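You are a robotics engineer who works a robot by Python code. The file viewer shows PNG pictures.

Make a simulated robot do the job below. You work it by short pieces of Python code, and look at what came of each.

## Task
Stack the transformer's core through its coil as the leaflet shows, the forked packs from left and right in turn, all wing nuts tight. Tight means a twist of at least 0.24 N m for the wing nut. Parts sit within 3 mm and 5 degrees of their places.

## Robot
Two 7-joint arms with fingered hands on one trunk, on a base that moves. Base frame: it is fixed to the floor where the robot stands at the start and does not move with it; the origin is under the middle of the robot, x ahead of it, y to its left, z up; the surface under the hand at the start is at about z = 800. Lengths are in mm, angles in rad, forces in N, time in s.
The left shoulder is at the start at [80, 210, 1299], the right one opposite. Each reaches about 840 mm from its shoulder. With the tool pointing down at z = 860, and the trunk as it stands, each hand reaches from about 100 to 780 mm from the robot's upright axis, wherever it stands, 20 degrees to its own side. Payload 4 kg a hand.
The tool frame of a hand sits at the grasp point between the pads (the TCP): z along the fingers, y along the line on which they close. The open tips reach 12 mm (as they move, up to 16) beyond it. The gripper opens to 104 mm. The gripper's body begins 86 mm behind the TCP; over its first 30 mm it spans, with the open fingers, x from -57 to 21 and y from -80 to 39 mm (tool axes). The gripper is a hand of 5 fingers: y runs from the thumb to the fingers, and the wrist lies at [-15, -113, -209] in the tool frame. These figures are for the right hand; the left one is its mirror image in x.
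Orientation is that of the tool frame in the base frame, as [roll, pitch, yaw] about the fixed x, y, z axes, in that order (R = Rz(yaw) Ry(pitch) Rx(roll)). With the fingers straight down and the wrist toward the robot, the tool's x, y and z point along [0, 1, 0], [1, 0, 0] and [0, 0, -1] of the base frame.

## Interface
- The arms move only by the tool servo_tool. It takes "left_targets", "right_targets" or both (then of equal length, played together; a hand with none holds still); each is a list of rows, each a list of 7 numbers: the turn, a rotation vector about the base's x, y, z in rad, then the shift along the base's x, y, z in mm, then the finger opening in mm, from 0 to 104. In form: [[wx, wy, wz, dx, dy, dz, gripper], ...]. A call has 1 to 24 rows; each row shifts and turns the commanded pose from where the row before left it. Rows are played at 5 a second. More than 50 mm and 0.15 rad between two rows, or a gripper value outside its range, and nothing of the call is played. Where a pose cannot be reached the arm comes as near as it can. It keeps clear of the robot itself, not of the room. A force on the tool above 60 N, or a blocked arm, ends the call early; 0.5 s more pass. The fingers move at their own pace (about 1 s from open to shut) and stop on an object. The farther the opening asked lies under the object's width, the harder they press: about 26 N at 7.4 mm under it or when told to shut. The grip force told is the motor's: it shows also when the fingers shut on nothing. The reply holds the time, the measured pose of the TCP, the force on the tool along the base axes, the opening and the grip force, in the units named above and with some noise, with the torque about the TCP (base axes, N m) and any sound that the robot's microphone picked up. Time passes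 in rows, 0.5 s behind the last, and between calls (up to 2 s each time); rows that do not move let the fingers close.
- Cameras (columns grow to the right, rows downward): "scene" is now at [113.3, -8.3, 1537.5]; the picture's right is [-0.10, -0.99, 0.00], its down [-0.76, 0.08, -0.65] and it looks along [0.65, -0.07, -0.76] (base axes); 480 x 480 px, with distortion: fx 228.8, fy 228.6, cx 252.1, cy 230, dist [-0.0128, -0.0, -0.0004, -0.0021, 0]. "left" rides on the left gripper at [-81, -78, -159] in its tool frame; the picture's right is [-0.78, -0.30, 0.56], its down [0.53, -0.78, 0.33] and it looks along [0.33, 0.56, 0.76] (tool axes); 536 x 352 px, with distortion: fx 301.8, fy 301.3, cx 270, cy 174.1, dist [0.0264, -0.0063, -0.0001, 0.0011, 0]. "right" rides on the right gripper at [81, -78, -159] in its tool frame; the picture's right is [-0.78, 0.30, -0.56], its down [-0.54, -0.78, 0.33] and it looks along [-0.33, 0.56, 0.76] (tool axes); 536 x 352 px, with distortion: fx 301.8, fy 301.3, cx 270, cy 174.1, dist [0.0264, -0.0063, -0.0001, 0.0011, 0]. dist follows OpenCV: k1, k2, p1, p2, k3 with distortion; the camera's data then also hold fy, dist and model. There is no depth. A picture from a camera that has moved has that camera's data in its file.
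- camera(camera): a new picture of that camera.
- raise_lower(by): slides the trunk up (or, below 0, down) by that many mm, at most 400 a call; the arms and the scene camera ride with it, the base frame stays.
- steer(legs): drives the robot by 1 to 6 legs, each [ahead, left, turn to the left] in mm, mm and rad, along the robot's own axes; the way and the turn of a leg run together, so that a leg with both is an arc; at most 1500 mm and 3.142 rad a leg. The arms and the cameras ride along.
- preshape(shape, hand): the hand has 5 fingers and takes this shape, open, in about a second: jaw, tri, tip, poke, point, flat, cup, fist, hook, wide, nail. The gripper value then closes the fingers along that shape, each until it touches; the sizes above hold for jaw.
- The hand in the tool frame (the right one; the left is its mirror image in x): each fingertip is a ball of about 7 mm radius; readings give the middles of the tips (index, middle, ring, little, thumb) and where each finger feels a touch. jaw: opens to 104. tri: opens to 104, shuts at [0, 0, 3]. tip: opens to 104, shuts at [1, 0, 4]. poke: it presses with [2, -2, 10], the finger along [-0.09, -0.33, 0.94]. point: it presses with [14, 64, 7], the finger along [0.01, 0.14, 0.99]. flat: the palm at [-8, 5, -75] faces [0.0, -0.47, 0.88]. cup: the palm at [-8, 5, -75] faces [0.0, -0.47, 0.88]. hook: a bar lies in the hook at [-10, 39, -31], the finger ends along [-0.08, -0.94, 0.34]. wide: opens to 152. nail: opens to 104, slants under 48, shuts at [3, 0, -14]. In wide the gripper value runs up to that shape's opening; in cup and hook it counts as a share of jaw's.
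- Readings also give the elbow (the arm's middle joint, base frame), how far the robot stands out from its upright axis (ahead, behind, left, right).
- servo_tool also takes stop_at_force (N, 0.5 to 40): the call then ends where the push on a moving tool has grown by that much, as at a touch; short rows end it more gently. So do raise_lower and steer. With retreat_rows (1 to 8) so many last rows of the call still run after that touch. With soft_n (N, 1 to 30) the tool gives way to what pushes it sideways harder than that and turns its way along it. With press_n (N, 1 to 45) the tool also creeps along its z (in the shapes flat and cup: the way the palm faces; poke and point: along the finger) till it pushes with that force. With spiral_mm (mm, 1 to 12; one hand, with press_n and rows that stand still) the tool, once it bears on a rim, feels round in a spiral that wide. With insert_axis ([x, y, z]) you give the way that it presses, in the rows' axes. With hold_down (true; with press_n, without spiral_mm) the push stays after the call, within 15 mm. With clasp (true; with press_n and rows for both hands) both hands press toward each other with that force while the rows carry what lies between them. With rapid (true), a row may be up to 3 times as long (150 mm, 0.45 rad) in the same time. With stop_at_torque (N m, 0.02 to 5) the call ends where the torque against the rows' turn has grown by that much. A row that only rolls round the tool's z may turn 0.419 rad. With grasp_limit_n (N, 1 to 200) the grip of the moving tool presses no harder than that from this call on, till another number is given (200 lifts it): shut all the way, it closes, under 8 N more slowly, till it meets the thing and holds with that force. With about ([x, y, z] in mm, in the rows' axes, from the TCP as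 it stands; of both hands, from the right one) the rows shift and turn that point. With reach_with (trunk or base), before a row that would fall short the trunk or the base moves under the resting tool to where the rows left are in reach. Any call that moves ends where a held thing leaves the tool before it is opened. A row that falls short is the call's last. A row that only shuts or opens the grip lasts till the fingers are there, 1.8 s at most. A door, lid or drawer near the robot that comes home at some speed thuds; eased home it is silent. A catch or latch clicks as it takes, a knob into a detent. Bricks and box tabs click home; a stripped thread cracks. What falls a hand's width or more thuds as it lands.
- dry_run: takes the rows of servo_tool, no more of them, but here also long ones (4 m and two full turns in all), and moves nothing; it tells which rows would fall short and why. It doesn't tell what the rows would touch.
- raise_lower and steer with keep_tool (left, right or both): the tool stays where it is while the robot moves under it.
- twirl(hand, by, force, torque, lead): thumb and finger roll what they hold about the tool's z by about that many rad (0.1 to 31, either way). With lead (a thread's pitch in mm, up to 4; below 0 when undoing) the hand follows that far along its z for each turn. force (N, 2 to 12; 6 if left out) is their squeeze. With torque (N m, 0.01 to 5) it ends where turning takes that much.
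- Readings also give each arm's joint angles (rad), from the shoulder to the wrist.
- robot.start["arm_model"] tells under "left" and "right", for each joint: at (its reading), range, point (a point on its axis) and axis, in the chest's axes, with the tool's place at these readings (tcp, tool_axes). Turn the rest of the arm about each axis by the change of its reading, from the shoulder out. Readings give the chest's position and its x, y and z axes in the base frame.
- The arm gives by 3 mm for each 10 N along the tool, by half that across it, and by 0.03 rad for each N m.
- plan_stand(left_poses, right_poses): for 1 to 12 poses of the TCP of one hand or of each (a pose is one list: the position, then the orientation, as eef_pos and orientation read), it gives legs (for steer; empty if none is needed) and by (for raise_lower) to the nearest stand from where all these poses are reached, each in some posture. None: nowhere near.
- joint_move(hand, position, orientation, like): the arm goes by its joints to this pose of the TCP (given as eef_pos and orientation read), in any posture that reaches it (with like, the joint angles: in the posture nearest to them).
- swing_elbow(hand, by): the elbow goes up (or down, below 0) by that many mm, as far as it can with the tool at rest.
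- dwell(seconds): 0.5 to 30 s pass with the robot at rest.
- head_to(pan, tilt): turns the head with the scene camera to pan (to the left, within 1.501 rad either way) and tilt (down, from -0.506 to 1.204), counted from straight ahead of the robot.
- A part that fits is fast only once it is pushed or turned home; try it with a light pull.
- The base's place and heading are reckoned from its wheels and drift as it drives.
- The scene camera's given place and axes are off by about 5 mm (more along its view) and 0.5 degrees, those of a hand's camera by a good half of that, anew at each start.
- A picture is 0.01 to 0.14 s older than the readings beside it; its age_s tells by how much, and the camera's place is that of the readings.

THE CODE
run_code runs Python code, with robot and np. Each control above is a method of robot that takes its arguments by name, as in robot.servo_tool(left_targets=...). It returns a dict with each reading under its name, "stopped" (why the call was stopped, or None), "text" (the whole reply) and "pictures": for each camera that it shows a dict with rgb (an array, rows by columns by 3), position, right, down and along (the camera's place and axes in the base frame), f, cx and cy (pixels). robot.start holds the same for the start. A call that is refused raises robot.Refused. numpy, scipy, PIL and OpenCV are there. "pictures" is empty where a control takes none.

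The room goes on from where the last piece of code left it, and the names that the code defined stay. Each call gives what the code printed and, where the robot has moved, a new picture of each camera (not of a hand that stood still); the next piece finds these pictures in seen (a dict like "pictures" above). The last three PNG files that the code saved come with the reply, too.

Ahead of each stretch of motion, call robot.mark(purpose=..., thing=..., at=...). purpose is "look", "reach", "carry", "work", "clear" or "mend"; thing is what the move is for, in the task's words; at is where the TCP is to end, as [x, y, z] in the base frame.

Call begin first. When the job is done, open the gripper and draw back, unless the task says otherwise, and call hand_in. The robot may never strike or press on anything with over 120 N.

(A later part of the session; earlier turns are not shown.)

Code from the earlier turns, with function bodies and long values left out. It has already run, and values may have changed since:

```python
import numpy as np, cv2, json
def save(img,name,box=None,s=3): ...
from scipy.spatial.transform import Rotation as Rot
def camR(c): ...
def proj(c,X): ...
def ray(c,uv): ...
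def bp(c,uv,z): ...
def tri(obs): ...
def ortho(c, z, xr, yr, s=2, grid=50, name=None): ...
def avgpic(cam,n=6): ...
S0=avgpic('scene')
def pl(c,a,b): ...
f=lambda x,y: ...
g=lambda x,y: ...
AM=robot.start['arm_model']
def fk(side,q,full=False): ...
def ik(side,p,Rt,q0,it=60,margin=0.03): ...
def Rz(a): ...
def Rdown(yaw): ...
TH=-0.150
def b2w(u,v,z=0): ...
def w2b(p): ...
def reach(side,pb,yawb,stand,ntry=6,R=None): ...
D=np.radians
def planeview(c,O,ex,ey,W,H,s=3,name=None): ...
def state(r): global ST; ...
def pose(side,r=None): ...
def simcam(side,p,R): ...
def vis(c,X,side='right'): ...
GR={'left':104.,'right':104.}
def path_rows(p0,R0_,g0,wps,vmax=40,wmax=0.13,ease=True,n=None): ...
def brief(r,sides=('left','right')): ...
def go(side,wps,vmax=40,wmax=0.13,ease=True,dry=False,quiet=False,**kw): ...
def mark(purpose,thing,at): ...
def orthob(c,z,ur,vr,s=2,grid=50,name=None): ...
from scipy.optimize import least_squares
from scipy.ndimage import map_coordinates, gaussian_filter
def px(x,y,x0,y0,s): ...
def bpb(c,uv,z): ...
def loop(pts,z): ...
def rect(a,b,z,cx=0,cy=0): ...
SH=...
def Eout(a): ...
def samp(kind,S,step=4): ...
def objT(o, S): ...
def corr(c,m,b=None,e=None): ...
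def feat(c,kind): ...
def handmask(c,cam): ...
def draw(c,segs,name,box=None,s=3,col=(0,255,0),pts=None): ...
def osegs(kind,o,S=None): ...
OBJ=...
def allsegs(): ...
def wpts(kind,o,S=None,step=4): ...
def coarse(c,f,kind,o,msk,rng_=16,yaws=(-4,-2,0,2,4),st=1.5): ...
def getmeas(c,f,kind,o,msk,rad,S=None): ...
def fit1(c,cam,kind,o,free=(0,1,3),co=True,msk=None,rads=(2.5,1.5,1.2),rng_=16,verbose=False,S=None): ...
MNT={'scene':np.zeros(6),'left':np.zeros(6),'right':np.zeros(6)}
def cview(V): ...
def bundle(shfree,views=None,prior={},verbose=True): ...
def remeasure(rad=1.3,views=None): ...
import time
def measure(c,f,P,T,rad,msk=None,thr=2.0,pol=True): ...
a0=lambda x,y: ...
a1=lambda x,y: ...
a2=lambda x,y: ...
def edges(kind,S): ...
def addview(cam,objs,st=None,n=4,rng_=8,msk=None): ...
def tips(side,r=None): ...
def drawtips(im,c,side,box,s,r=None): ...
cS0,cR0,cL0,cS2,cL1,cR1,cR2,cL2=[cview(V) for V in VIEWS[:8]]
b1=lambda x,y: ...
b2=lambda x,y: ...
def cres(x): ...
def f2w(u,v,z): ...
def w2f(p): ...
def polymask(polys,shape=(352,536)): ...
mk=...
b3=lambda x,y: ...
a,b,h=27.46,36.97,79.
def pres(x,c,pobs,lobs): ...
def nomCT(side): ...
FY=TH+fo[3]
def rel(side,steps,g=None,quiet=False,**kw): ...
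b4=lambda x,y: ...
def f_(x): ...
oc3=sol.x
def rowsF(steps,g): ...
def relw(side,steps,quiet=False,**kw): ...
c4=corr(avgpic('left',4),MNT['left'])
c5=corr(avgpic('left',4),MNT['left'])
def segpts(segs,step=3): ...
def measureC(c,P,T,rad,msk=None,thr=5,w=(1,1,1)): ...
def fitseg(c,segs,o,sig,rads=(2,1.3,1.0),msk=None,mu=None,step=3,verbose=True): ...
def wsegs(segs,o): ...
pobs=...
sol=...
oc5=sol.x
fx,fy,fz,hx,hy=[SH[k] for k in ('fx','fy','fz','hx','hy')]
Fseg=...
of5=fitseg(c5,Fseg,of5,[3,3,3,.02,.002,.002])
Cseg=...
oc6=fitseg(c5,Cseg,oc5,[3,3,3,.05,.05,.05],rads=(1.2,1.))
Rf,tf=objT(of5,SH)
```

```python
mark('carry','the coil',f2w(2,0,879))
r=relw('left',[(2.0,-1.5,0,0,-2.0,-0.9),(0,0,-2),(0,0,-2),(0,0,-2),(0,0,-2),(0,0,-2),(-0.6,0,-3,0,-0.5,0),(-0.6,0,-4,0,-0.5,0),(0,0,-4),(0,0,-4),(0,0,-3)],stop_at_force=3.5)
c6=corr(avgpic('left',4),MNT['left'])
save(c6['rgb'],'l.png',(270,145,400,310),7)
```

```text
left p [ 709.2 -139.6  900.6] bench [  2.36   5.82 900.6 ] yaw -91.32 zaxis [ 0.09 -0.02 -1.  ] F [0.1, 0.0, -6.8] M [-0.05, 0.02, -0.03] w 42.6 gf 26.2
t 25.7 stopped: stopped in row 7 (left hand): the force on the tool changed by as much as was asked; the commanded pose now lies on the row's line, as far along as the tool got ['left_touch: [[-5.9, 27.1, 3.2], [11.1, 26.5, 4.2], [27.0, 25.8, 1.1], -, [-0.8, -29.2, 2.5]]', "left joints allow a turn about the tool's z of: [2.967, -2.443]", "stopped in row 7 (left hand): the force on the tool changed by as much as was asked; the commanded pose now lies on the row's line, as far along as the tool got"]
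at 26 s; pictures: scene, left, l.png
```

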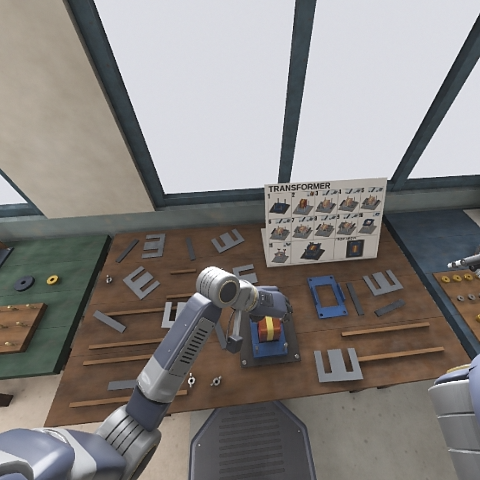

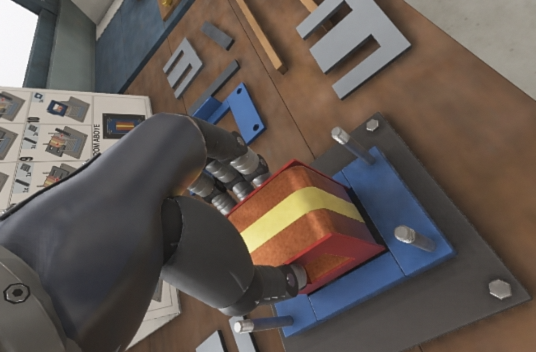

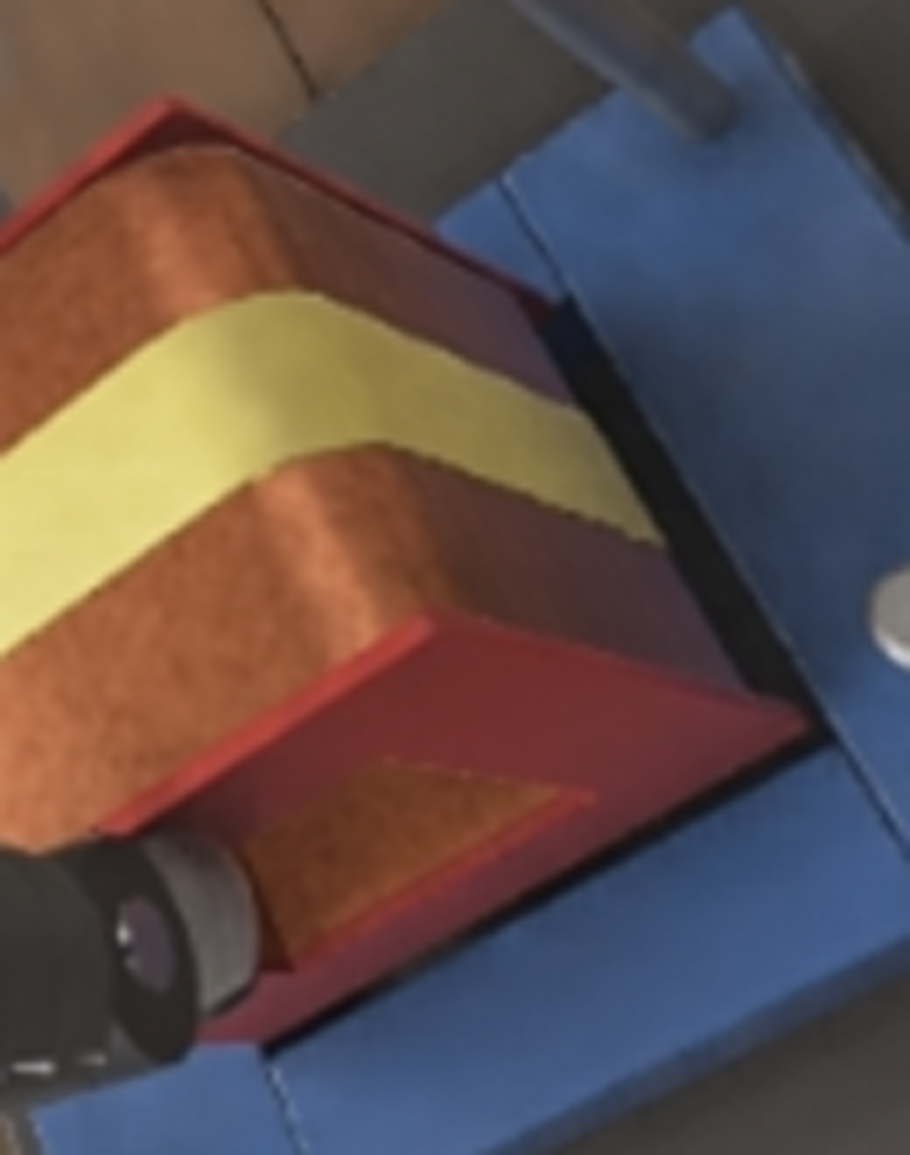

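```python
of6=fitseg(c6,Fseg,of5,[3,3,3,.02,.002,.002])
oc7=fitseg(c6,Cseg,np.array([1,5,28.5,D(-89.6),D(-1.5),0]),[3,3,3,.05,.05,.05],rads=(3,2,1.2,1.))
Rf,tf=objT(of6,SH); R_,t_=objT(oc7,SH); print([Rf.T@(R_@np.array(X)+t_-tf)-[0,0,SH['fz']] for X in [(a,-b,0),(-a,-b,0),(a,b,0),(-a,b,0),(0,0,70)]])
b5=lambda x,y:px(x,y,270,145,7)
zr=tf[2]+SH['fz']
for nm,q,dz in [('coil far-left',(258,1043),0),('hole far-left',(268,1056),0),('coil near-left',(812,718),2),('hole near-left',(836,743),0),('hole near-right',(570,290),0),('coil near-right',(556,306),2)]:
    print(nm,Rf.T@(bp(c6,b5(*q),zr+dz)-tf))
draw(c6,wsegs(Cseg,oc7)+wsegs(Fseg,of6),'l.png',(280,145,410,310),9);
```

```text
fit [ 1.61  4.91 -3.05] [ 0.56 -0.   -0.02] n 117 / 120 med 0.16 sd [0.09 0.09 0.27] [0.06 0.11 0.1 ]
fit [ 1.03  4.81 26.42] [-89.17  -0.93  -0.57] n 95 / 97 med 0.1 sd [0.15 0.1  0.26] [0.1  0.17 0.08]
[array([-37.4 , -27.72,   4.54]), array([-37.66,  27.2 ,   3.99]), array([ 36.53, -27.37,   3.31]), array([36.27, 27.55,  2.76]), array([ 0.6 ,  0.62, 73.64])]
coil far-left [38.06 26.46 25.81]
hole far-left [37.46 28.24 25.81]
coil near-left [-37.71  26.12  27.84]
hole near-left [-38.01  28.88  25.84]
hole near-right [-38.93 -29.6   25.83]
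coil near-right [-37.02 -27.95  27.83]
at 26 s; pictures: l.png
```

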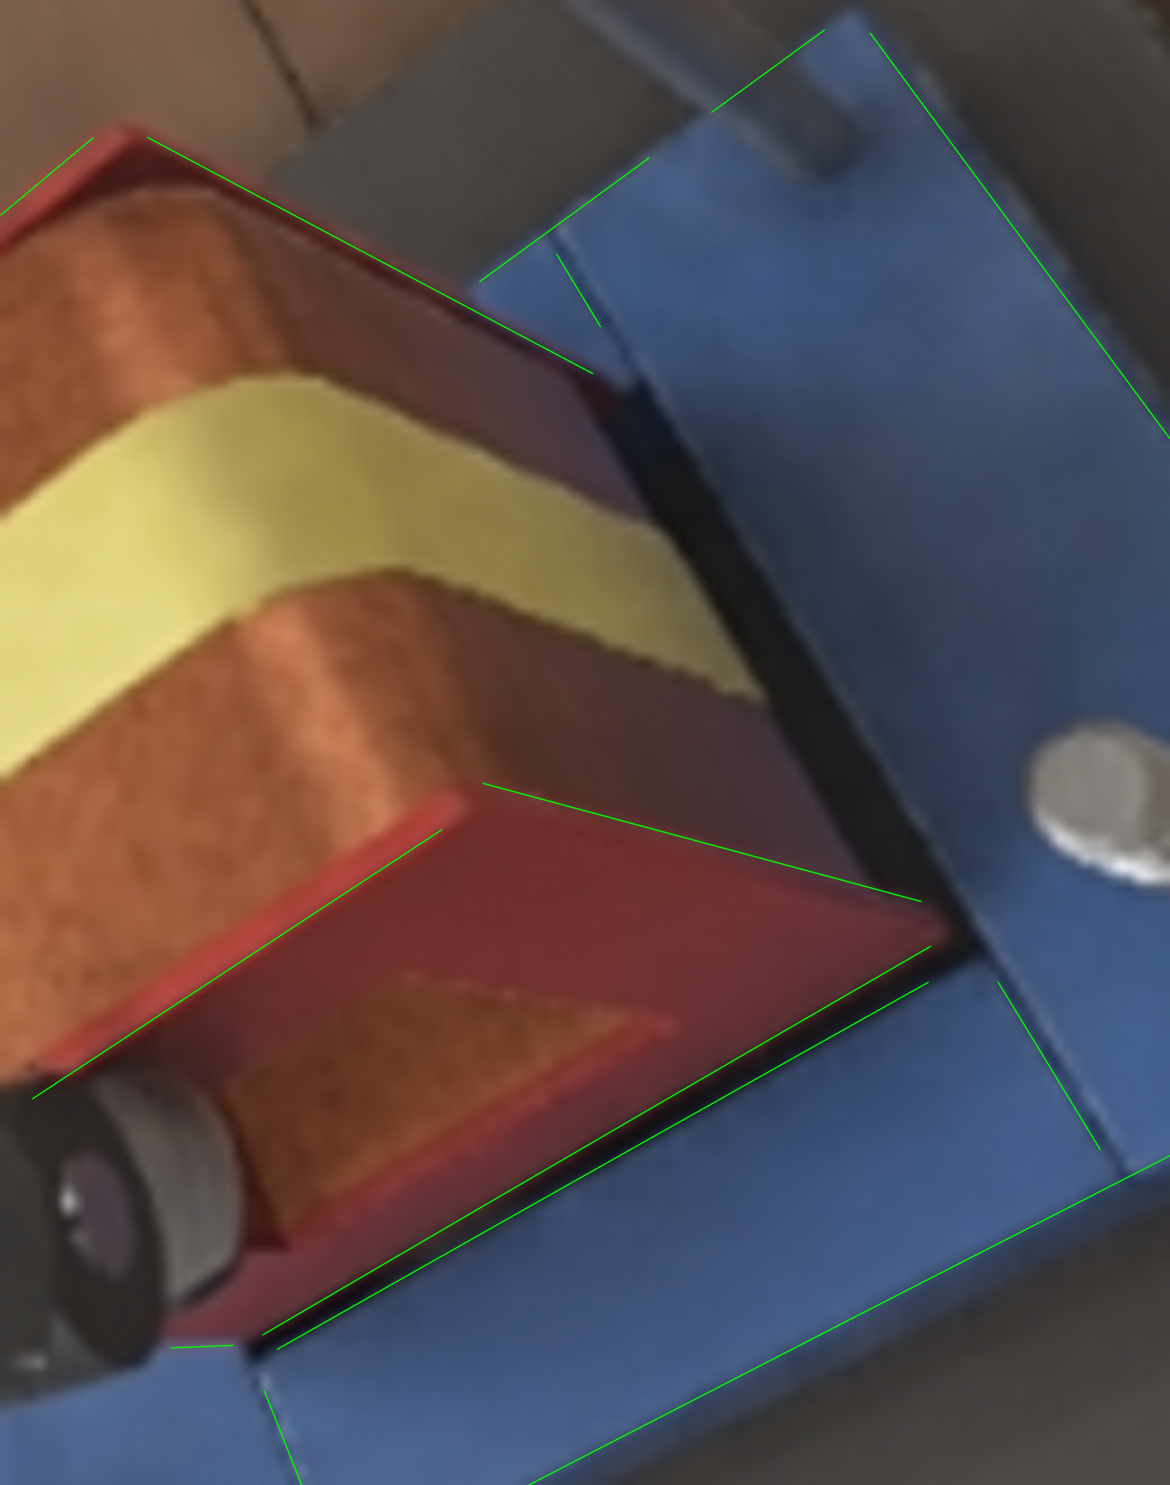

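```python
r=relw('left',[(-0.7,1.1,1.0),(0,0,-1.5),(0,0,-2),(0,0,-2),(-0.5,0,-3,0,-0.4,0),(0,0,-4),(0,0,-4),(0,0,-4),(0,0,-3),(0,0,-2)],stop_at_force=4.5)
c7=corr(avgpic('left',4),MNT['left'])
save(c7['rgb'],'l.png',(270,145,400,310),7)
```

```text
left p [ 709.3 -139.   899.5] bench [  2.37   6.43 899.5 ] yaw -91.31 zaxis [ 0.09 -0.01 -1.  ] F [0.4, -0.3, -7.8] M [-0.01, 0.01, -0.02] w 42.1 gf 25.5
t 27.1 stopped: stopped in row 5 (left hand): the force on the tool changed by as much as was asked; the commanded pose now lies on the row's line, as far along as the tool got ['left_touch: [[-5.3, 27.3, 3.4], [9.5, 26.0, 4.0], [26.8, 26.1, 0.9], -, [-1.2, -28.7, 3.0]]', "left joints allow a turn about the tool's z of: [2.967, -2.443]", "stopped in row 5 (left hand): the force on the tool changed by as much as was asked; the commanded pose now lies on the row's line, as far along as the tool got"]
at 27 s; pictures: scene, l.png
```

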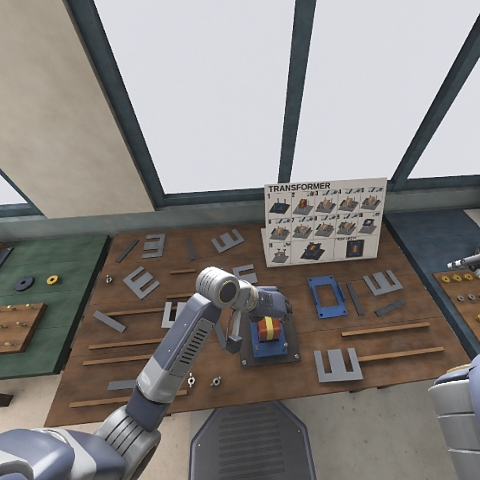

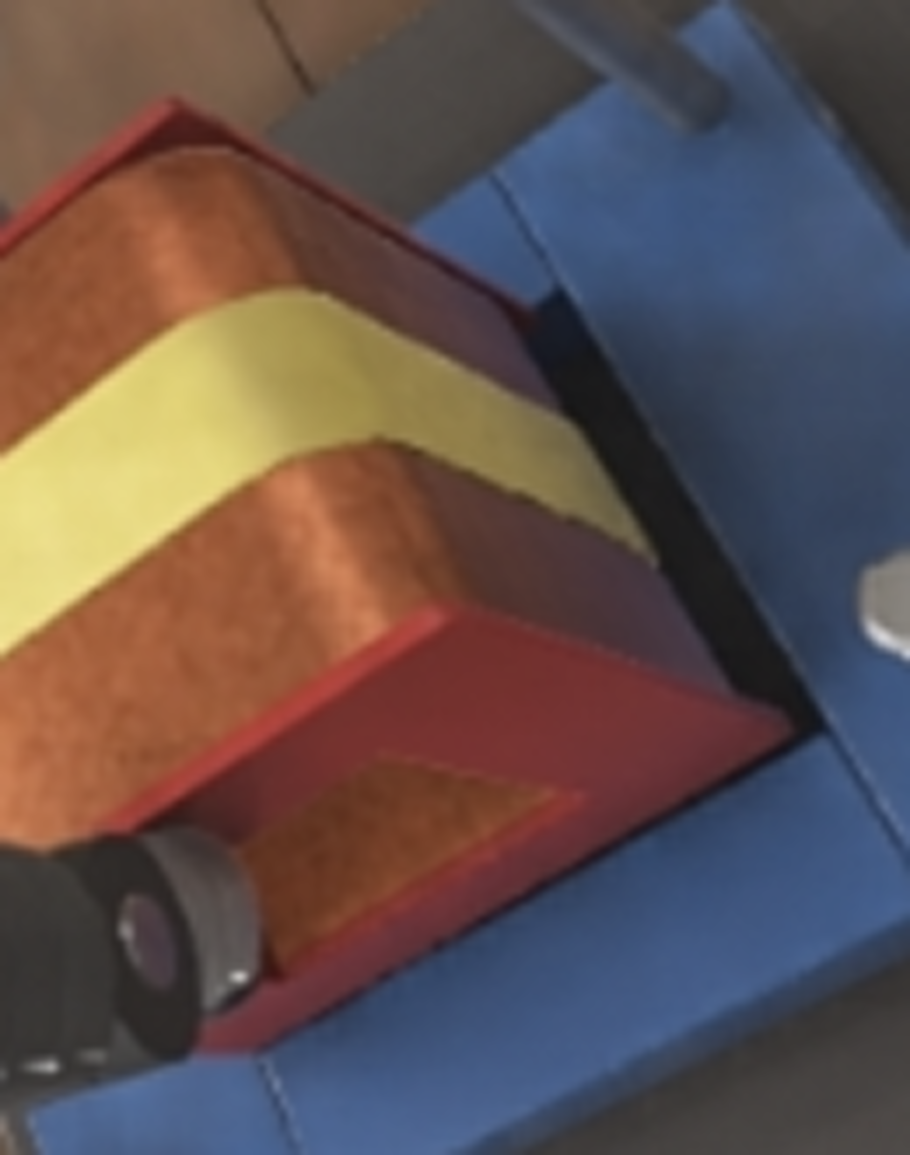

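```python
of7=fitseg(c7,Fseg,of6,[3,3,3,.02,.002,.002])
Rf,tf=objT(of7,SH); zr=tf[2]+SH['fz']
mu=np.array([2,5,SH['fz']+of7[2],D(-89.6),0,0])
oc8=fitseg(c7,Cseg,mu,[3,3,.1,.05,.05,.05],rads=(3,2,1.2,1.))
R_,t_=objT(oc8,SH); print([Rf.T@(R_@np.array(X)+t_-tf)-[0,0,SH['fz']] for X in [(a,-b,0),(-a,-b,0),(a,b,0),(-a,b,0),(0,0,70)]])
for nm,q,dz in [('coil far-left',(252,1053),0),('coil near-left',(792,727),0),('hole near-left',(828,735),0),('hole near-right',(561,283),0),('coil near-right',(541,318),0)]:
    print(nm,Rf.T@(bp(c7,b5(*q),zr+dz)-tf))
```

```text
fit [ 0.14  4.94 -2.2 ] [ 0.58 -0.08 -0.  ] n 117 / 120 med 0.16 sd [0.09 0.09 0.28] [0.06 0.11 0.11]
fit [ 1.56  6.5  23.56] [-88.38   0.62   0.42] n 93 / 97 med 0.19 sd [0.14 0.1  0.1 ] [0.1  0.15 0.08]
[array([-35.02, -26.61,  -0.7 ]), array([-36.02,  28.3 ,  -0.22]), array([ 38.9 , -25.27,   0.1 ]), array([37.9 , 29.64,  0.58]), array([ 0.7 ,  0.89, 69.93])]
coil far-left [38.73 28.45 25.85]
coil near-left [-35.31  26.79  25.86]
hole near-left [-38.06  29.19  25.86]
hole near-right [-38.8  -29.46  25.78]
coil near-right [-34.62 -27.21  25.79]
at 27 s; pictures: none, as the robot has not moved
```

```python
r=relw('left',[(-0.6,-0.2,1.2,0,0,-0.4),(-1.2,-0.4,0,0,0,-0.6),(0,0,-1),(0,0,-1.5),(0,0,-2),(0,0,-2),(0,0,-3),(0,0,-4),(0,0,-4),(0,0,-4),(0,0,-3),(0,0,-2)],stop_at_force=4.5)
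c8=corr(avgpic('left',4),MNT['left'])
save(c8['rgb'],'l.png',(270,145,400,310),7)
```

```text
left p [ 708.5 -140.   896.9] bench [  1.72   5.32 896.9 ] yaw -92.34 zaxis [ 0.09 -0.01 -1.  ] F [-0.5, -0.6, -7.6] M [0.01, -0.03, 0.02] w 42.1 gf 26.0
t 28.9 stopped: stopped in row 6 (left hand): the force on the tool changed by as much as was asked; the commanded pose now lies on the row's line, as far along as the tool got ['left_touch: [[-5.3, 27.5, 3.9], [10.4, 25.9, 4.4], [27.2, 26.2, 0.2], -, [-0.3, -28.9, 3.3]]', "left joints allow a turn about the tool's z of: [2.967, -2.443]", "stopped in row 6 (left hand): the force on the tool changed by as much as was asked; the commanded pose now lies on the row's line, as far along as the tool got"]
at 29 s; pictures: scene, l.png
```

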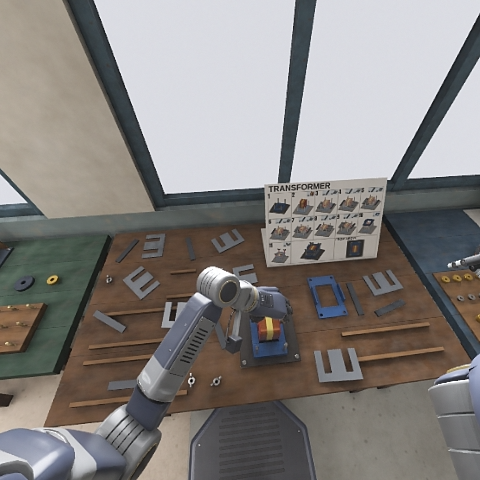

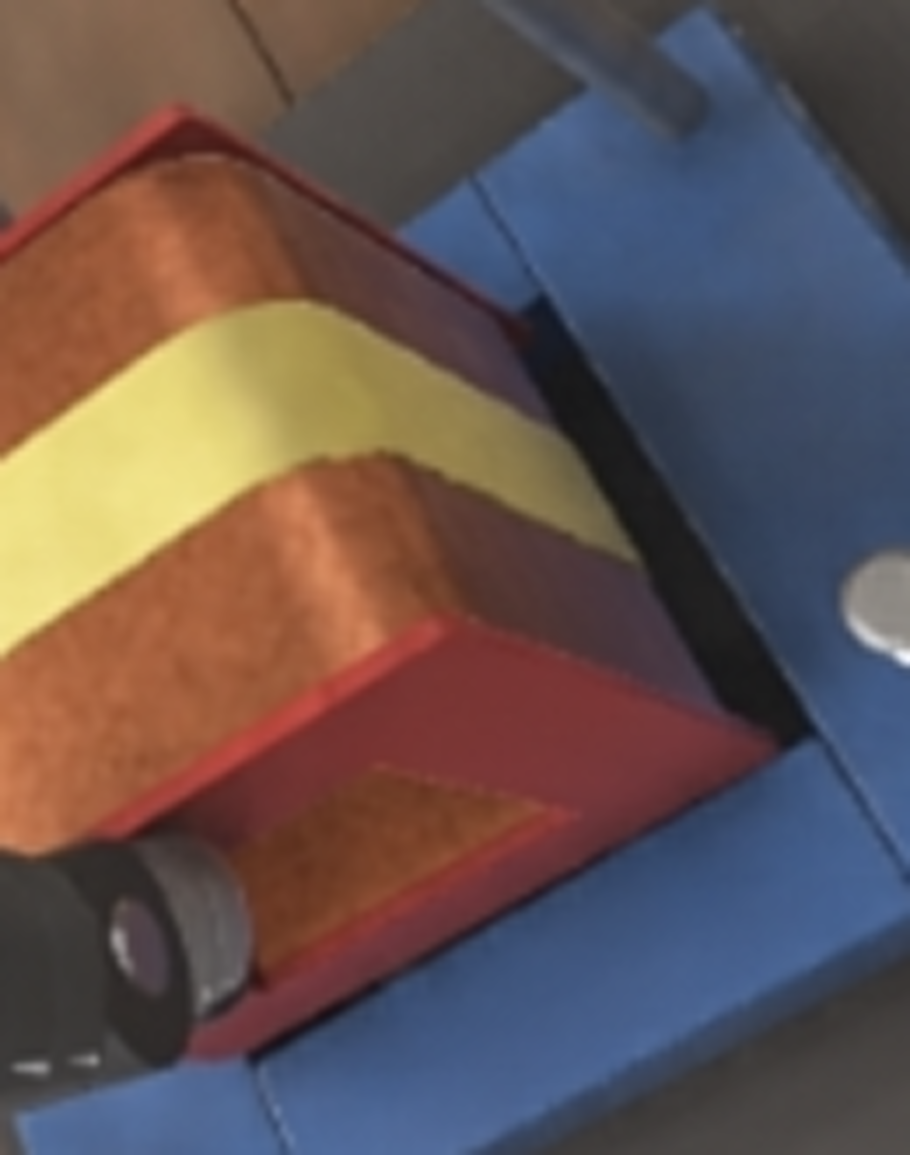

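```python
r=relw('left',[(-1,0,1.2),(-1.5,0,0),(-1.2,0,0),(0,0,-1),(0,0,-2),(0,0,-2),(0.7,0,-3),(1,0,-3),(1,0,-3),(0.8,0,-3),(0,0,-3),(0,0,-3)],stop_at_force=6)
c9=corr(avgpic('left',4),MNT['left'])
save(c9['rgb'],'l.png',(270,145,400,310),7)
```

```text
left p [ 708.1 -138.2  881.5] bench [  1.06   7.04 881.5 ] yaw -92.22 zaxis [ 0.09 -0.01 -1.  ] F [-0.2, -0.5, -6.6] M [-0.02, 0.0, 0.02] w 42.1 gf 26.1
t 32.0 stopped: stopped in row 12 (left hand): the force on the tool changed by as much as was asked; the commanded pose now lies on the row's line, as far along as the tool got ['left_touch: [[-6.6, 27.0, 3.5], [10.4, 26.2, 4.0], [26.8, 26.2, -0.1], -, [0.4, -29.2, 2.7]]', "left joints allow a turn about the tool's z of: [2.793, -4.189]", "stopped in row 12 (left hand): the force on the tool changed by as much as was asked; the commanded pose now lies on the row's line, as far along as the tool got"]
at 32 s; pictures: scene, left, l.png
```

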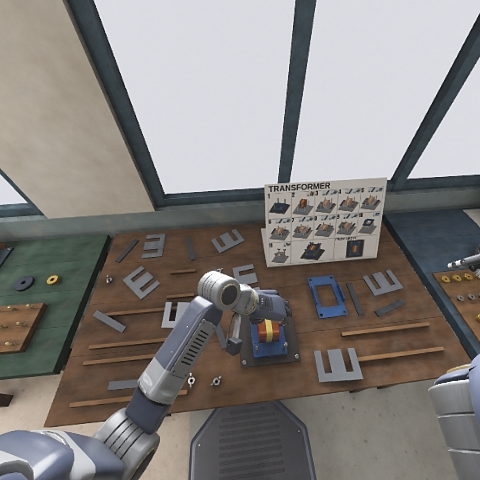

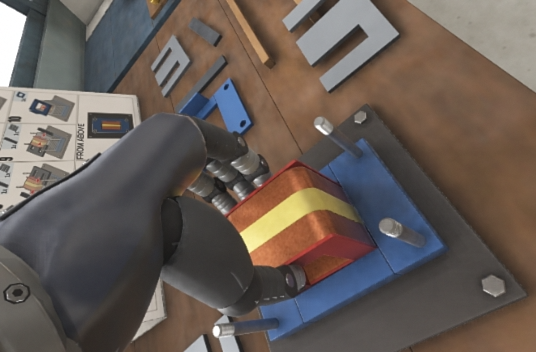

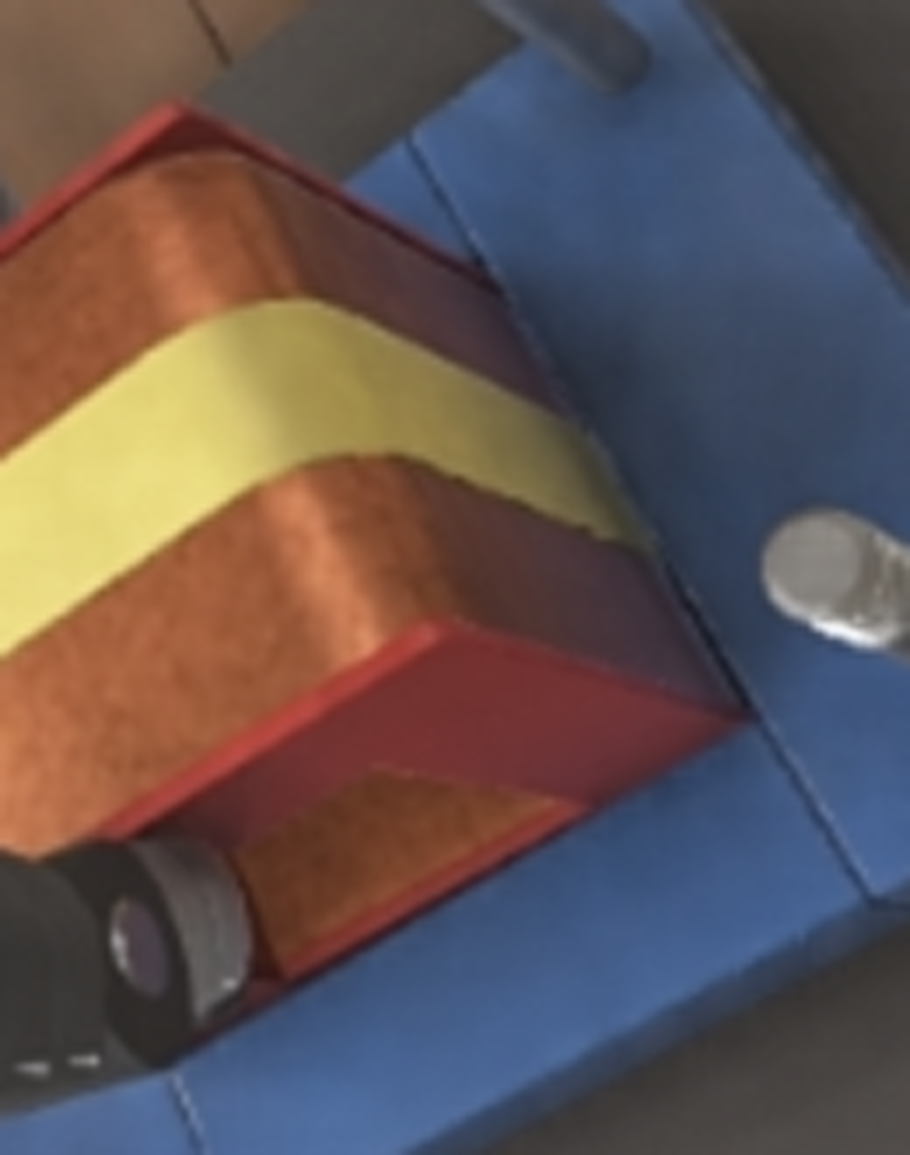

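```python
r=relw('left',[(0,0,-1.2),(0,0,-1.0)])
mark('clear','the coil',f2w(0,0,945))
r=relw('left',[(0,0,0,0,0,0,72),(0,0,0,0,0,0,72),(0,0,12),(0,0,25)])
c10=corr(avgpic('left',4),MNT['left'])
save(c10['rgb'],'l.png',(230,130,470,352),5)
```

```text
left p [ 708.2 -138.3  881.2] bench [  1.17   6.95 881.2 ] yaw -92.22 zaxis [ 0.09 -0.01 -1.  ] F [-1.5, 1.8, -0.6] M [0.01, 0.0, 0.06] w 42.1 gf 26.1
t 32.6 stopped: None ['left_touch: [[-7.2, 27.1, 3.1], [10.0, 25.3, 4.2], [26.9, 25.9, -0.2], -, [-0.5, -28.7, 3.2]]', "left joints allow a turn about the tool's z of: [2.793, -4.189]"]
left p [ 708.1 -138.6  917.1] bench [  1.12   6.64 917.1 ] yaw -92.34 zaxis [ 0.09 -0.01 -1.  ] F [0.3, -0.2, 0.0] M [-0.04, 0.0, 0.06] w 40.7 gf 0.0
t 35.5 stopped: None ["left joints allow a turn about the tool's z of: [2.967, -2.269]"]
at 36 s; pictures: scene, left, l.png
```

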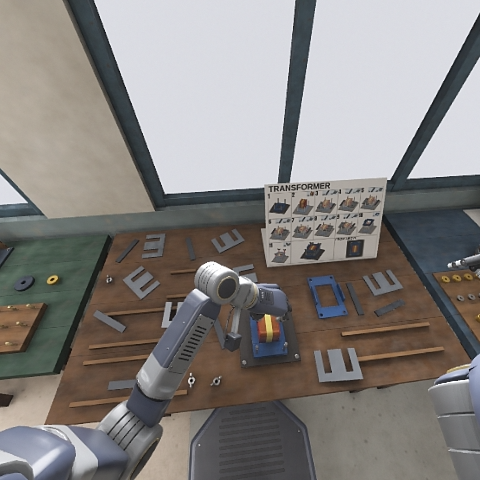

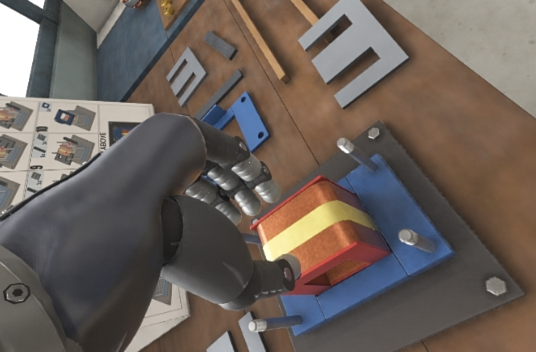

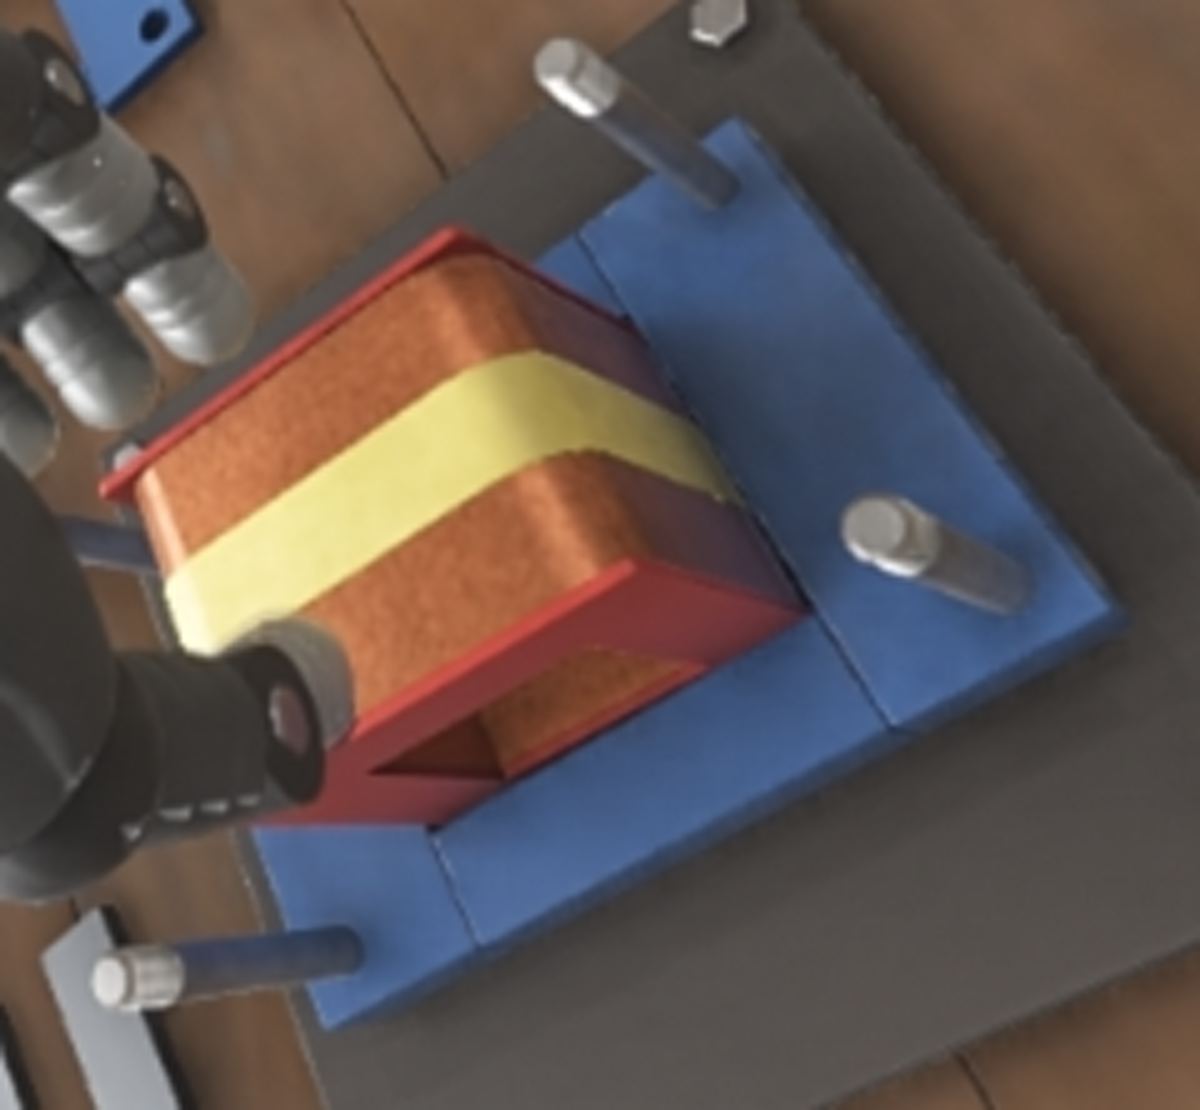

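```python
def rowsF(steps,g):
    out=[]
    for s in steps:
        d=Rz(FY)@np.array(s[:3],float); w=Rz(FY)@D(np.array(s[3:6],float)) if len(s)>3 else np.zeros(3)
        if len(s)>6: g=s[6]
        out.append([*map(float,w),*map(float,d),float(g)])
    return out
of10=fitseg(c10,Fseg,of7,[3,3,3,.02,.002,.002])
Rf,tf=objT(of10,SH); zr=tf[2]+SH['fz']
b6=lambda x,y:px(x,y,230,130,5)
def onplane(c,uv,R,t,axis,val):
    d=R.T@ray(c,uv)[0]; o=R.T@(c['position']-t); return o+d*(val-o[axis])/d[axis]
for nm,q in [('top near-left',(638,566)),('win far top',(370,773)),('win near top',(592,646)),('win far floor',(503,779)),('win near floor',(712,664))]:
    print(nm,onplane(c10,b6(*q),Rf,tf+[0,0,SH['fz']],1,28.2))
for nm,q in [('top near-right',(455,226)),('top far-right',(98,488))]:
    print(nm,onplane(c10,b6(*q),Rf,tf+[0,0,SH['fz']],1,-26.8))
for nm,q,v_ in [('stud NL top',(880,524),38),('stud FL top',(113,982),38),('stud NR top',(560,60),-38)]:
    print(nm,onplane(c10,b6(*q),Rf,tf+[0,0,SH['fz']],1,v_))
print('leg foot',bpb(cL0,(372,241),0),bpb(cL0,(364,246),0),bpb(cS0,(186,326),0),bpb(cS0,(340,335),0))
print('base front',[bp(S0,q,300) for q in [(250,391),(225,396),(190,440),(312,440)]])
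```

```text
fit [ 0.39  4.61 -3.47] [ 0.45 -0.12  0.  ] n 112 / 120 med 0.15 sd [0.09 0.1  0.3 ] [0.06 0.11 0.11]
top near-left [-36.66  28.2   61.63]
win far top [18.13 28.2  46.39]
win near top [-19.55  28.2   42.67]
win far floor [18.92 28.2   4.5 ]
win near floor [-20.39  28.2    0.55]
top near-right [-37.97 -26.8   61.14]
top far-right [ 34.05 -26.8   64.33]
stud NL top [-63.31  38.    60.  ]
stud FL top [63.16 38.   59.94]
stud NR top [-63.45 -38.    61.15]
leg foot [-120.04  492.49    0.  ] [-129.29  529.08    0.  ] [-119.61  500.85    0.  ] [-119.54 -489.2     0.  ]
base front [array([227.19, -12.26, 300.  ]), array([220.63,  99.08, 300.  ]), array([ 89.39, 242.52, 300.  ]), array([  36.7 , -244.28,  300.  ])]
at 36 s; pictures: none, as the robot has not moved
```

```python
def coilsegs(wy=20,w0=18,w1=62,a=27.46,b=36.97,h=79.):
    return [((a,-b+2,h),(a,b-2,h)),((-a,-b+2,h),(-a,10,h)),((-a+2.5,-b,22),(-a+2.5,-b,h-4)),((a,-b,24),(a,-b,h-4)),((-a,b,21),(-a,b,45)),
       ((-a,-wy+2,w1),(-a,wy-3,w1)),((-a,wy,w0+3),(-a,wy,w1-5)),((-a,-wy,w0+4),(-a,-wy,w1-3))]
mu=np.array([of10[0],of10[1],SH['fz']+of10[2]-18,D(-90.8),0,0])
for sig in ([3,3,3,.05,.05,.05],[3,3,3,.05,.001,.001]):
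    o_=fitseg(c10,coilsegs()[:5],mu,sig,rads=(2.5,1.5,1.))
    R_,t_=objT(o_,SH); print('rel',Rf.T@(t_-tf)-[0,0,SH['fz']],np.degrees(o_[3]-of10[3]))
    for nm,q in [('win far top',(370,773)),('win near top',(592,646)),('win far floor',(503,779)),('win near floor',(712,664))]:
        print(nm,onplane(c10,b6(*q),R_,t_,0,-27.46))
draw(c10,wsegs(coilsegs(),o_),'l.png',(240,165,410,310),8);
```

```text
fit [-1.36  6.58  1.79] [-90.93  -1.34   1.6 ] n 70 / 79 med 0.1 sd [0.33 0.27 0.33] [0.11 0.27 0.19]
rel [ -1.74   1.97 -20.56] -91.383362077061
win far top [-27.46  20.    62.68]
win near top [-27.46 -19.7   61.47]
win far floor [-27.46  19.35  24.88]
win near floor [-27.46 -21.2   24.24]
fit [-0.55  5.61  7.65] [-90.84  -0.    -0.03] n 65 / 79 med 0.15 sd [0.14 0.15 0.32] [0.1  0.06 0.05]
rel [ -0.93   0.98 -14.7 ] -91.29298929609027
win far top [-27.46  18.88  60.28]
win near top [-27.46 -20.1   59.69]
win far floor [-27.46  19.59  18.4 ]
win near floor [-27.46 -21.04  18.4 ]
at 36 s; pictures: l.png
```

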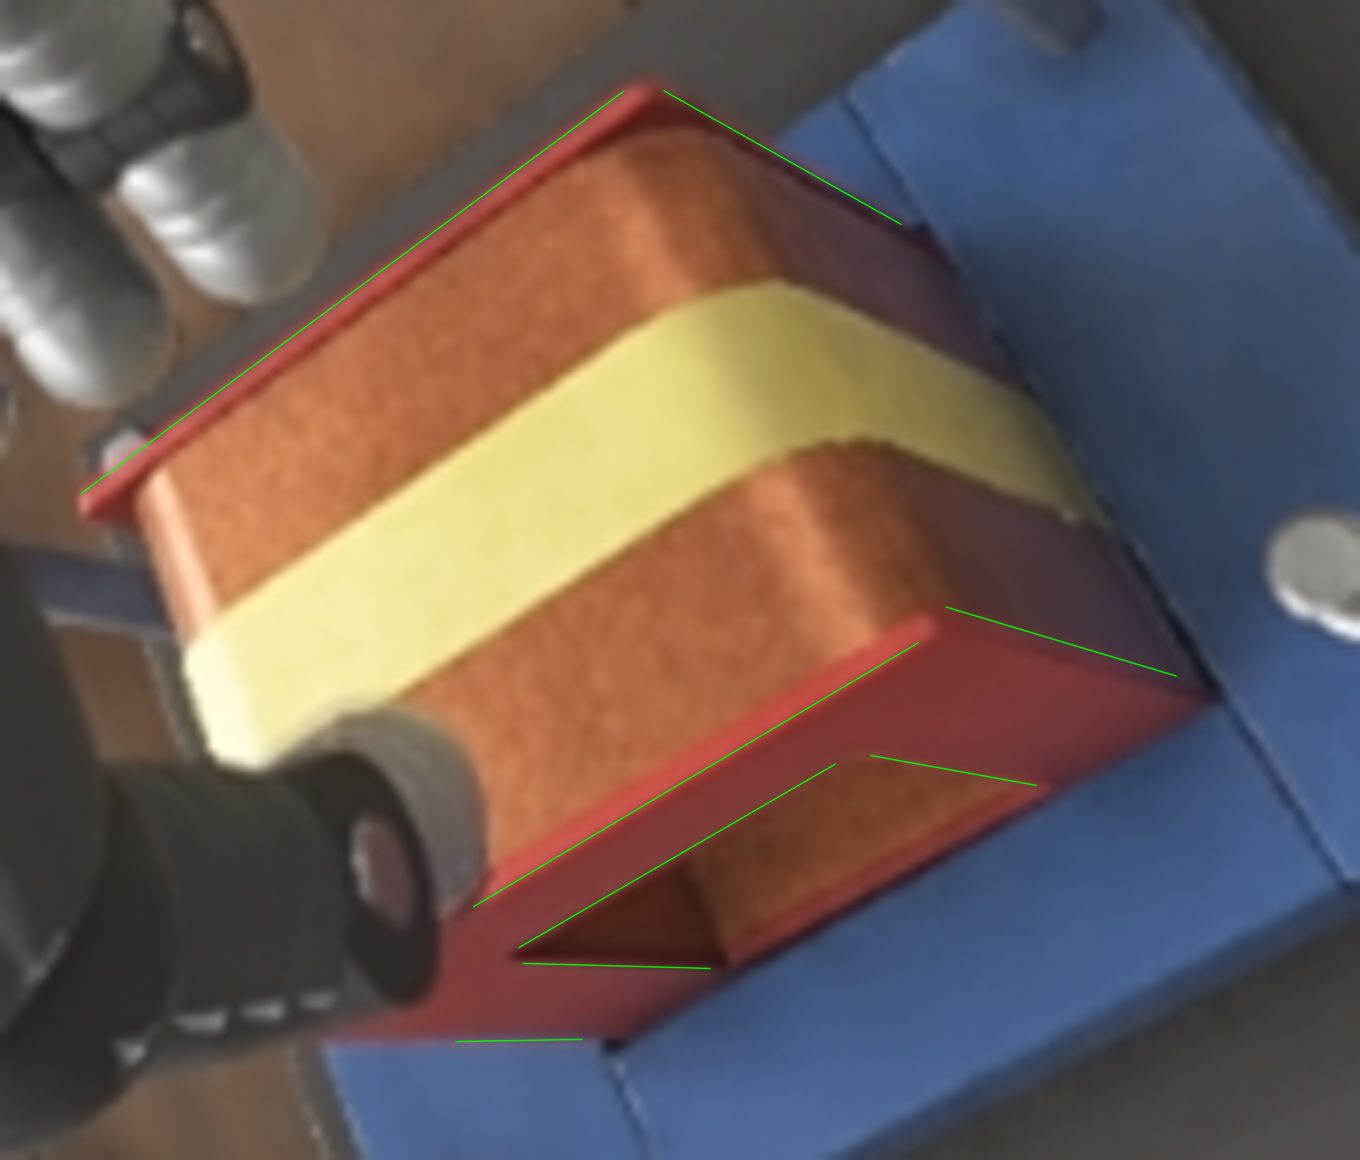

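```python
def ik(side,p,Rt,q0,it=50,margin=0.04):
    rg=np.array(AM[side]['range']); q=np.array(q0,float); last=9
    for k in range(it):
        pp,RR,pts,axs=fk(side,q,True)
        e=np.r_[(p-pp)/300,Rot.from_matrix(Rt@RR.T).as_rotvec()]; ne=np.linalg.norm(e)
        if ne<1e-3 or (k>12 and abs(last-ne)<2e-5): break
        last=ne
        J=np.r_[np.cross(axs,pp-pts).T/300,axs.T]; free=np.ones(7,bool)
        for _ in range(3):
            Jf=J*free; dq=Jf.T@np.linalg.solve(Jf@Jf.T+0.002*np.eye(6),e)
            hit=((q<=rg[:,0]+margin+1e-6)&(dq<0))|((q>=rg[:,1]-margin-1e-6)&(dq>0))
            if not hit.any(): break
            free&=~hit
        dq*=min(1,0.4/(np.abs(dq).max()+1e-9)); q=np.clip(q+dq,rg[:,0]+margin,rg[:,1]-margin)
    return q,ne
def wrap(x): return (x+np.pi)%(2*np.pi)-np.pi
def Egr(k,side,rev=False):
    o=OBJ[k][1]; y=o[3]; return np.array([o[0]+14*np.cos(y),o[1]+14*np.sin(y),803]),wrap(y+(np.pi/2 if side=='left' else -np.pi/2)+(np.pi if rev else 0))
def Igr(k,side,sg):
    o=OBJ[k][1]; y=o[3]+(0 if sg>0 else np.pi); return np.array([o[0]+48*np.cos(y),o[1]+48*np.sin(y),812]),wrap(y+(np.pi/2 if side=='left' else -np.pi/2))
TASK={}
for k in ['E1','E2','E3','E4','E5','E6']: TASK['L'+k]=('left',*Egr(k,'left'))
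for k in ['E4','E5','E6','E7']: TASK['R'+k]=('right',*Egr(k,'right'))
for k in ['I2','I3','I4','I5']:
    for sg in (1,-1): TASK['L%s%+d'%(k,sg)]=('left',*Igr(k,'left',sg))
for k in ['I1','I6','I7']:
    for sg in (1,-1): TASK['R%s%+d'%(k,sg)]=('right',*Igr(k,'right',sg))
TASK['Lins']=('left',np.array([0,50,850]),0.);TASK['Rins']=('right',np.array([0,-40,850]),0.)
TASK['LputI']=('left',np.array([-48,-36,850]),D(-90));TASK['RputI']=('right',np.array([-48,46,850]),D(90))
TASK['Lnut4']=('left',np.array([220,540,810]),D(20))
t0=time.time()
for stand in [(-338,85,0.009,0),(-338,85,0.009,-100),(-290,200,0,-100),(-290,280,0,-100),(-290,200,-.35,-100),(-290,0,0,-100)]:
    s=''
    for k,(side,p,y) in TASK.items():
        if abs(y)>D(125) and k!='LE4': continue
        q,e=reach(side,p,y,stand,ntry=3)
        s+=' %s(%d):%s'%(k,np.degrees(y),'ok' if e<2e-3 else '%.2f'%e)
    print(stand,s)
print(time.time()-t0)
```

```text
(-338, 85, 0.009, 0)  LE1(8):ok LE2(84):ok LE3(45):ok LE4(-178):0.53 LE5(117):0.47 LE6(86):0.17 RE4(1):0.52 RE5(-62):0.29 RE6(-93):ok RE7(-81):ok LI2-1(0):ok LI3-1(-30):ok LI4+1(105):0.35 LI4-1(-74):0.03 LI5+1(63):0.11 LI5-1(-116):0.38 RI1+1(-70):ok RI1-1(109):ok RI6+1(-89):ok RI6-1(90):ok RI7-1(15):ok Lins(0):ok Rins(0):ok LputI(-90):ok RputI(90):ok Lnut4(20):ok
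(-338, 85, 0.009, -100)  LE1(8):ok LE2(84):ok LE3(45):ok LE4(-178):0.50 LE5(117):0.38 LE6(86):0.07 RE4(1):0.42 RE5(-62):0.19 RE6(-93):ok RE7(-81):ok LI2-1(0):ok LI3-1(-30):ok LI4+1(105):0.26 LI4-1(-74):ok LI5+1(63):0.00 LI5-1(-116):0.30 RI1+1(-70):ok RI1-1(109):ok RI6+1(-89):ok RI6-1(90):ok RI7-1(15):ok Lins(0):ok Rins(0):ok LputI(-90):ok RputI(90):ok Lnut4(20):ok
(-290, 200, 0, -100)  LE1(8):ok LE2(84):ok LE3(45):ok LE4(-178):0.32 LE5(117):0.41 LE6(86):0.34 RE4(1):0.11 RE5(-62):ok RE6(-93):ok RE7(-81):ok LI2-1(0):ok LI3-1(-30):ok LI4+1(105):0.22 LI4-1(-74):ok LI5+1(63):ok LI5-1(-116):0.06 RI1+1(-70):ok RI1-1(109):ok RI6+1(-89):ok RI6-1(90):ok RI7-1(15):ok Lins(0):ok Rins(0):ok LputI(-90):ok RputI(90):ok Lnut4(20):ok
(-290, 280, 0, -100)  LE1(8):ok LE2(84):ok LE3(45):ok LE4(-178):0.32 LE5(117):0.53 LE6(86):0.54 RE4(1):ok RE5(-62):ok RE6(-93):ok RE7(-81):ok LI2-1(0):ok LI3-1(-30):ok LI4+1(105):0.31 LI4-1(-74):ok LI5+1(63):ok LI5-1(-116):ok RI1+1(-70):ok RI1-1(109):ok RI6+1(-89):ok RI6-1(90):ok RI7-1(15):ok Lins(0):ok Rins(0):ok LputI(-90):ok RputI(90):ok Lnut4(20):ok
(-290, 200, -0.35, -100)  LE1(8):ok LE2(84):ok LE3(45):ok LE4(-178):0.16 LE5(117):0.21 LE6(86):0.23 RE4(1):0.30 RE5(-62):0.15 RE6(-93):ok RE7(-81):ok LI2-1(0):ok LI3-1(-30):ok LI4+1(105):0.03 LI4-1(-74):ok LI5+1(63):ok LI5-1(-116):ok RI1+1(-70):ok RI1-1(109):ok RI6+1(-89):ok RI6-1(90):ok RI7-1(15):ok Lins(0):ok Rins(0):ok LputI(-90):ok RputI(90):ok Lnut4(20):ok
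(-290, 0, 0, -100)  LE1(8):ok LE2(84):ok LE3(45):ok LE4(-178):0.49 LE5(117):0.19 LE6(86):ok RE4(1):0.51 RE5(-62):0.22 RE6(-93):ok RE7(-81):ok LI2-1(0):ok LI3-1(-30):ok LI4+1(105):0.10 LI4-1(-74):ok LI5+1(63):ok LI5-1(-116):0.32 RI1+1(-70):ok RI1-1(109):ok RI6+1(-89):ok RI6-1(90):ok RI7-1(15):ok Lins(0):ok Rins(0):ok LputI(-90):ok RputI(90):ok Lnut4(20):ok
1.0770606994628906
at 36 s; pictures: none, as the robot has not moved
```

```python
def P6(pb,yaw,R=None):
    R=Rdown(TH+yaw) if R is None else R
    return [*map(float,b2w(*pb)),*map(float,Rot.from_matrix(R).as_euler('xyz'))]
def ps(L,Rr):
    kw={}
    if L: kw['left_poses']=[P6(*TASK[k][1:]) if isinstance(k,str) else k for k in L]
    if Rr: kw['right_poses']=[P6(*TASK[k][1:]) if isinstance(k,str) else k for k in Rr]
    r=robot.plan_stand(**kw); print(L if all(isinstance(k,str) for k in L) else '',Rr,r['text'].replace('\n',' | '))
ps(['Lins','LputI','LI5+1','LI4-1','Lnut4'],['RE4','RE5','Rins','RputI'])
ps(['Lins','LputI'],['RE5','Rins','RputI'])
ps([],['RE4'])
R6,t6=objT(OBJ['E6'][1],SH)
def Egrip(o,side,s=14,z=3):
    R,t=objT(o,SH); return R@np.array([s,0,z])+t, R@Rdown(np.pi/2 if side=='left' else -np.pi/2)
p_,R_=Egrip(OBJ['E6'][1],'left')
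ps([P6(w2b(p_),0,R_),P6(*TASK['Lins'][1:])],[])
ps([],[P6([0,55,850],np.pi)])
ps(['LE1','LE2','LE3','LI2-1','LI3-1','Lins','LputI'],['RE7','RE6','RI7-1','RI6-1','RI1-1','Rins','RputI'])
```

```text
['Lins', 'LputI', 'LI5+1', 'LI4-1', 'Lnut4'] ['RE4', 'RE5', 'Rins', 'RputI'] legs: None | by: None
['Lins', 'LputI'] ['RE5', 'Rins', 'RputI'] legs: [[150.0, 75.0, 0.0], [0.0, 0.0, 0.524]] | by: 0.0
[] ['RE4'] legs: [[150.0, 75.0, 0.0], [0.0, 0.0, 0.524]] | by: -200.0
 [] legs: [[75.0, -150.0, 0.0]] | by: 0.0
[] [[714.2190972860479, -90.61759071351767, 850.0000000000002, -3.141592653589793, 0.0, -1.7207963267948967]] legs: [] | by: 0.0
['LE1', 'LE2', 'LE3', 'LI2-1', 'LI3-1', 'Lins', 'LputI'] ['RE7', 'RE6', 'RI7-1', 'RI6-1', 'RI1-1', 'Rins', 'RputI'] legs: [[75.0, -75.0, 0.0]] | by: 0.0
at 36 s; pictures: scene
```

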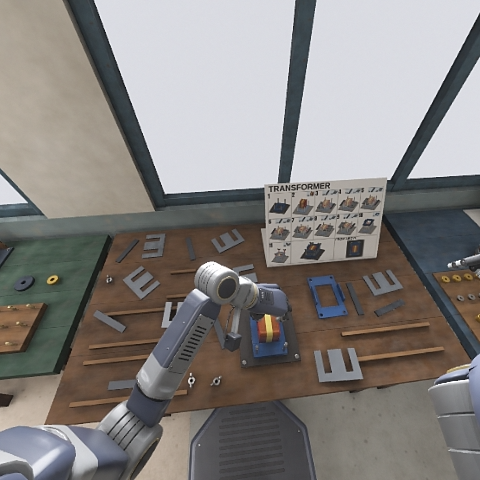

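```python
o=OBJ['I2'][1]
def Igrip(o,side,sg,s=47.5,z=11.):
    R,t=objT(o,SH)
    if sg<0: R=R@Rz(np.pi)
    return R@np.array([s,0,z])+t, R@Rdown(np.pi/2 if side=='left' else -np.pi/2)
pg,Rg=Igrip(o,'left',-1); print(w2b(pg))
mark('reach','a straight pack',pg)
r=state(robot.preshape(shape='tri',hand='left')); print(r['left_fingertips'],r['left_gripper_width']); GR['left']=104.
p,R=pose('left')
wps=[(f2w(-30,110,945),Rdown(TH+D(-62)),36),(pg+Rz(TH)@[0,-25,95],Rg,36),(pg+[0,0,45],Rg,36)]
go('left',wps,dry=True)
```

```text
[-101.15  333.7   812.43]
[[-8.8, 58.0, 3.2], [9.0, 56.1, 5.5], [24.9, -7.5, -53.1], [37.0, -10.1, -57.2], [-0.4, -58.1, 1.6]] 99.2
15 every row is in reach
left fingertips at the last pose, as now bent (base frame): [[711.0, 181.0, 853.0], [712.0, 200.0, 851.0], [652.0, 225.0, 909.0], [651.0, 238.0, 913.0], [598.0, 209.0, 854.0]]
at 37 s; pictures: scene, left
```

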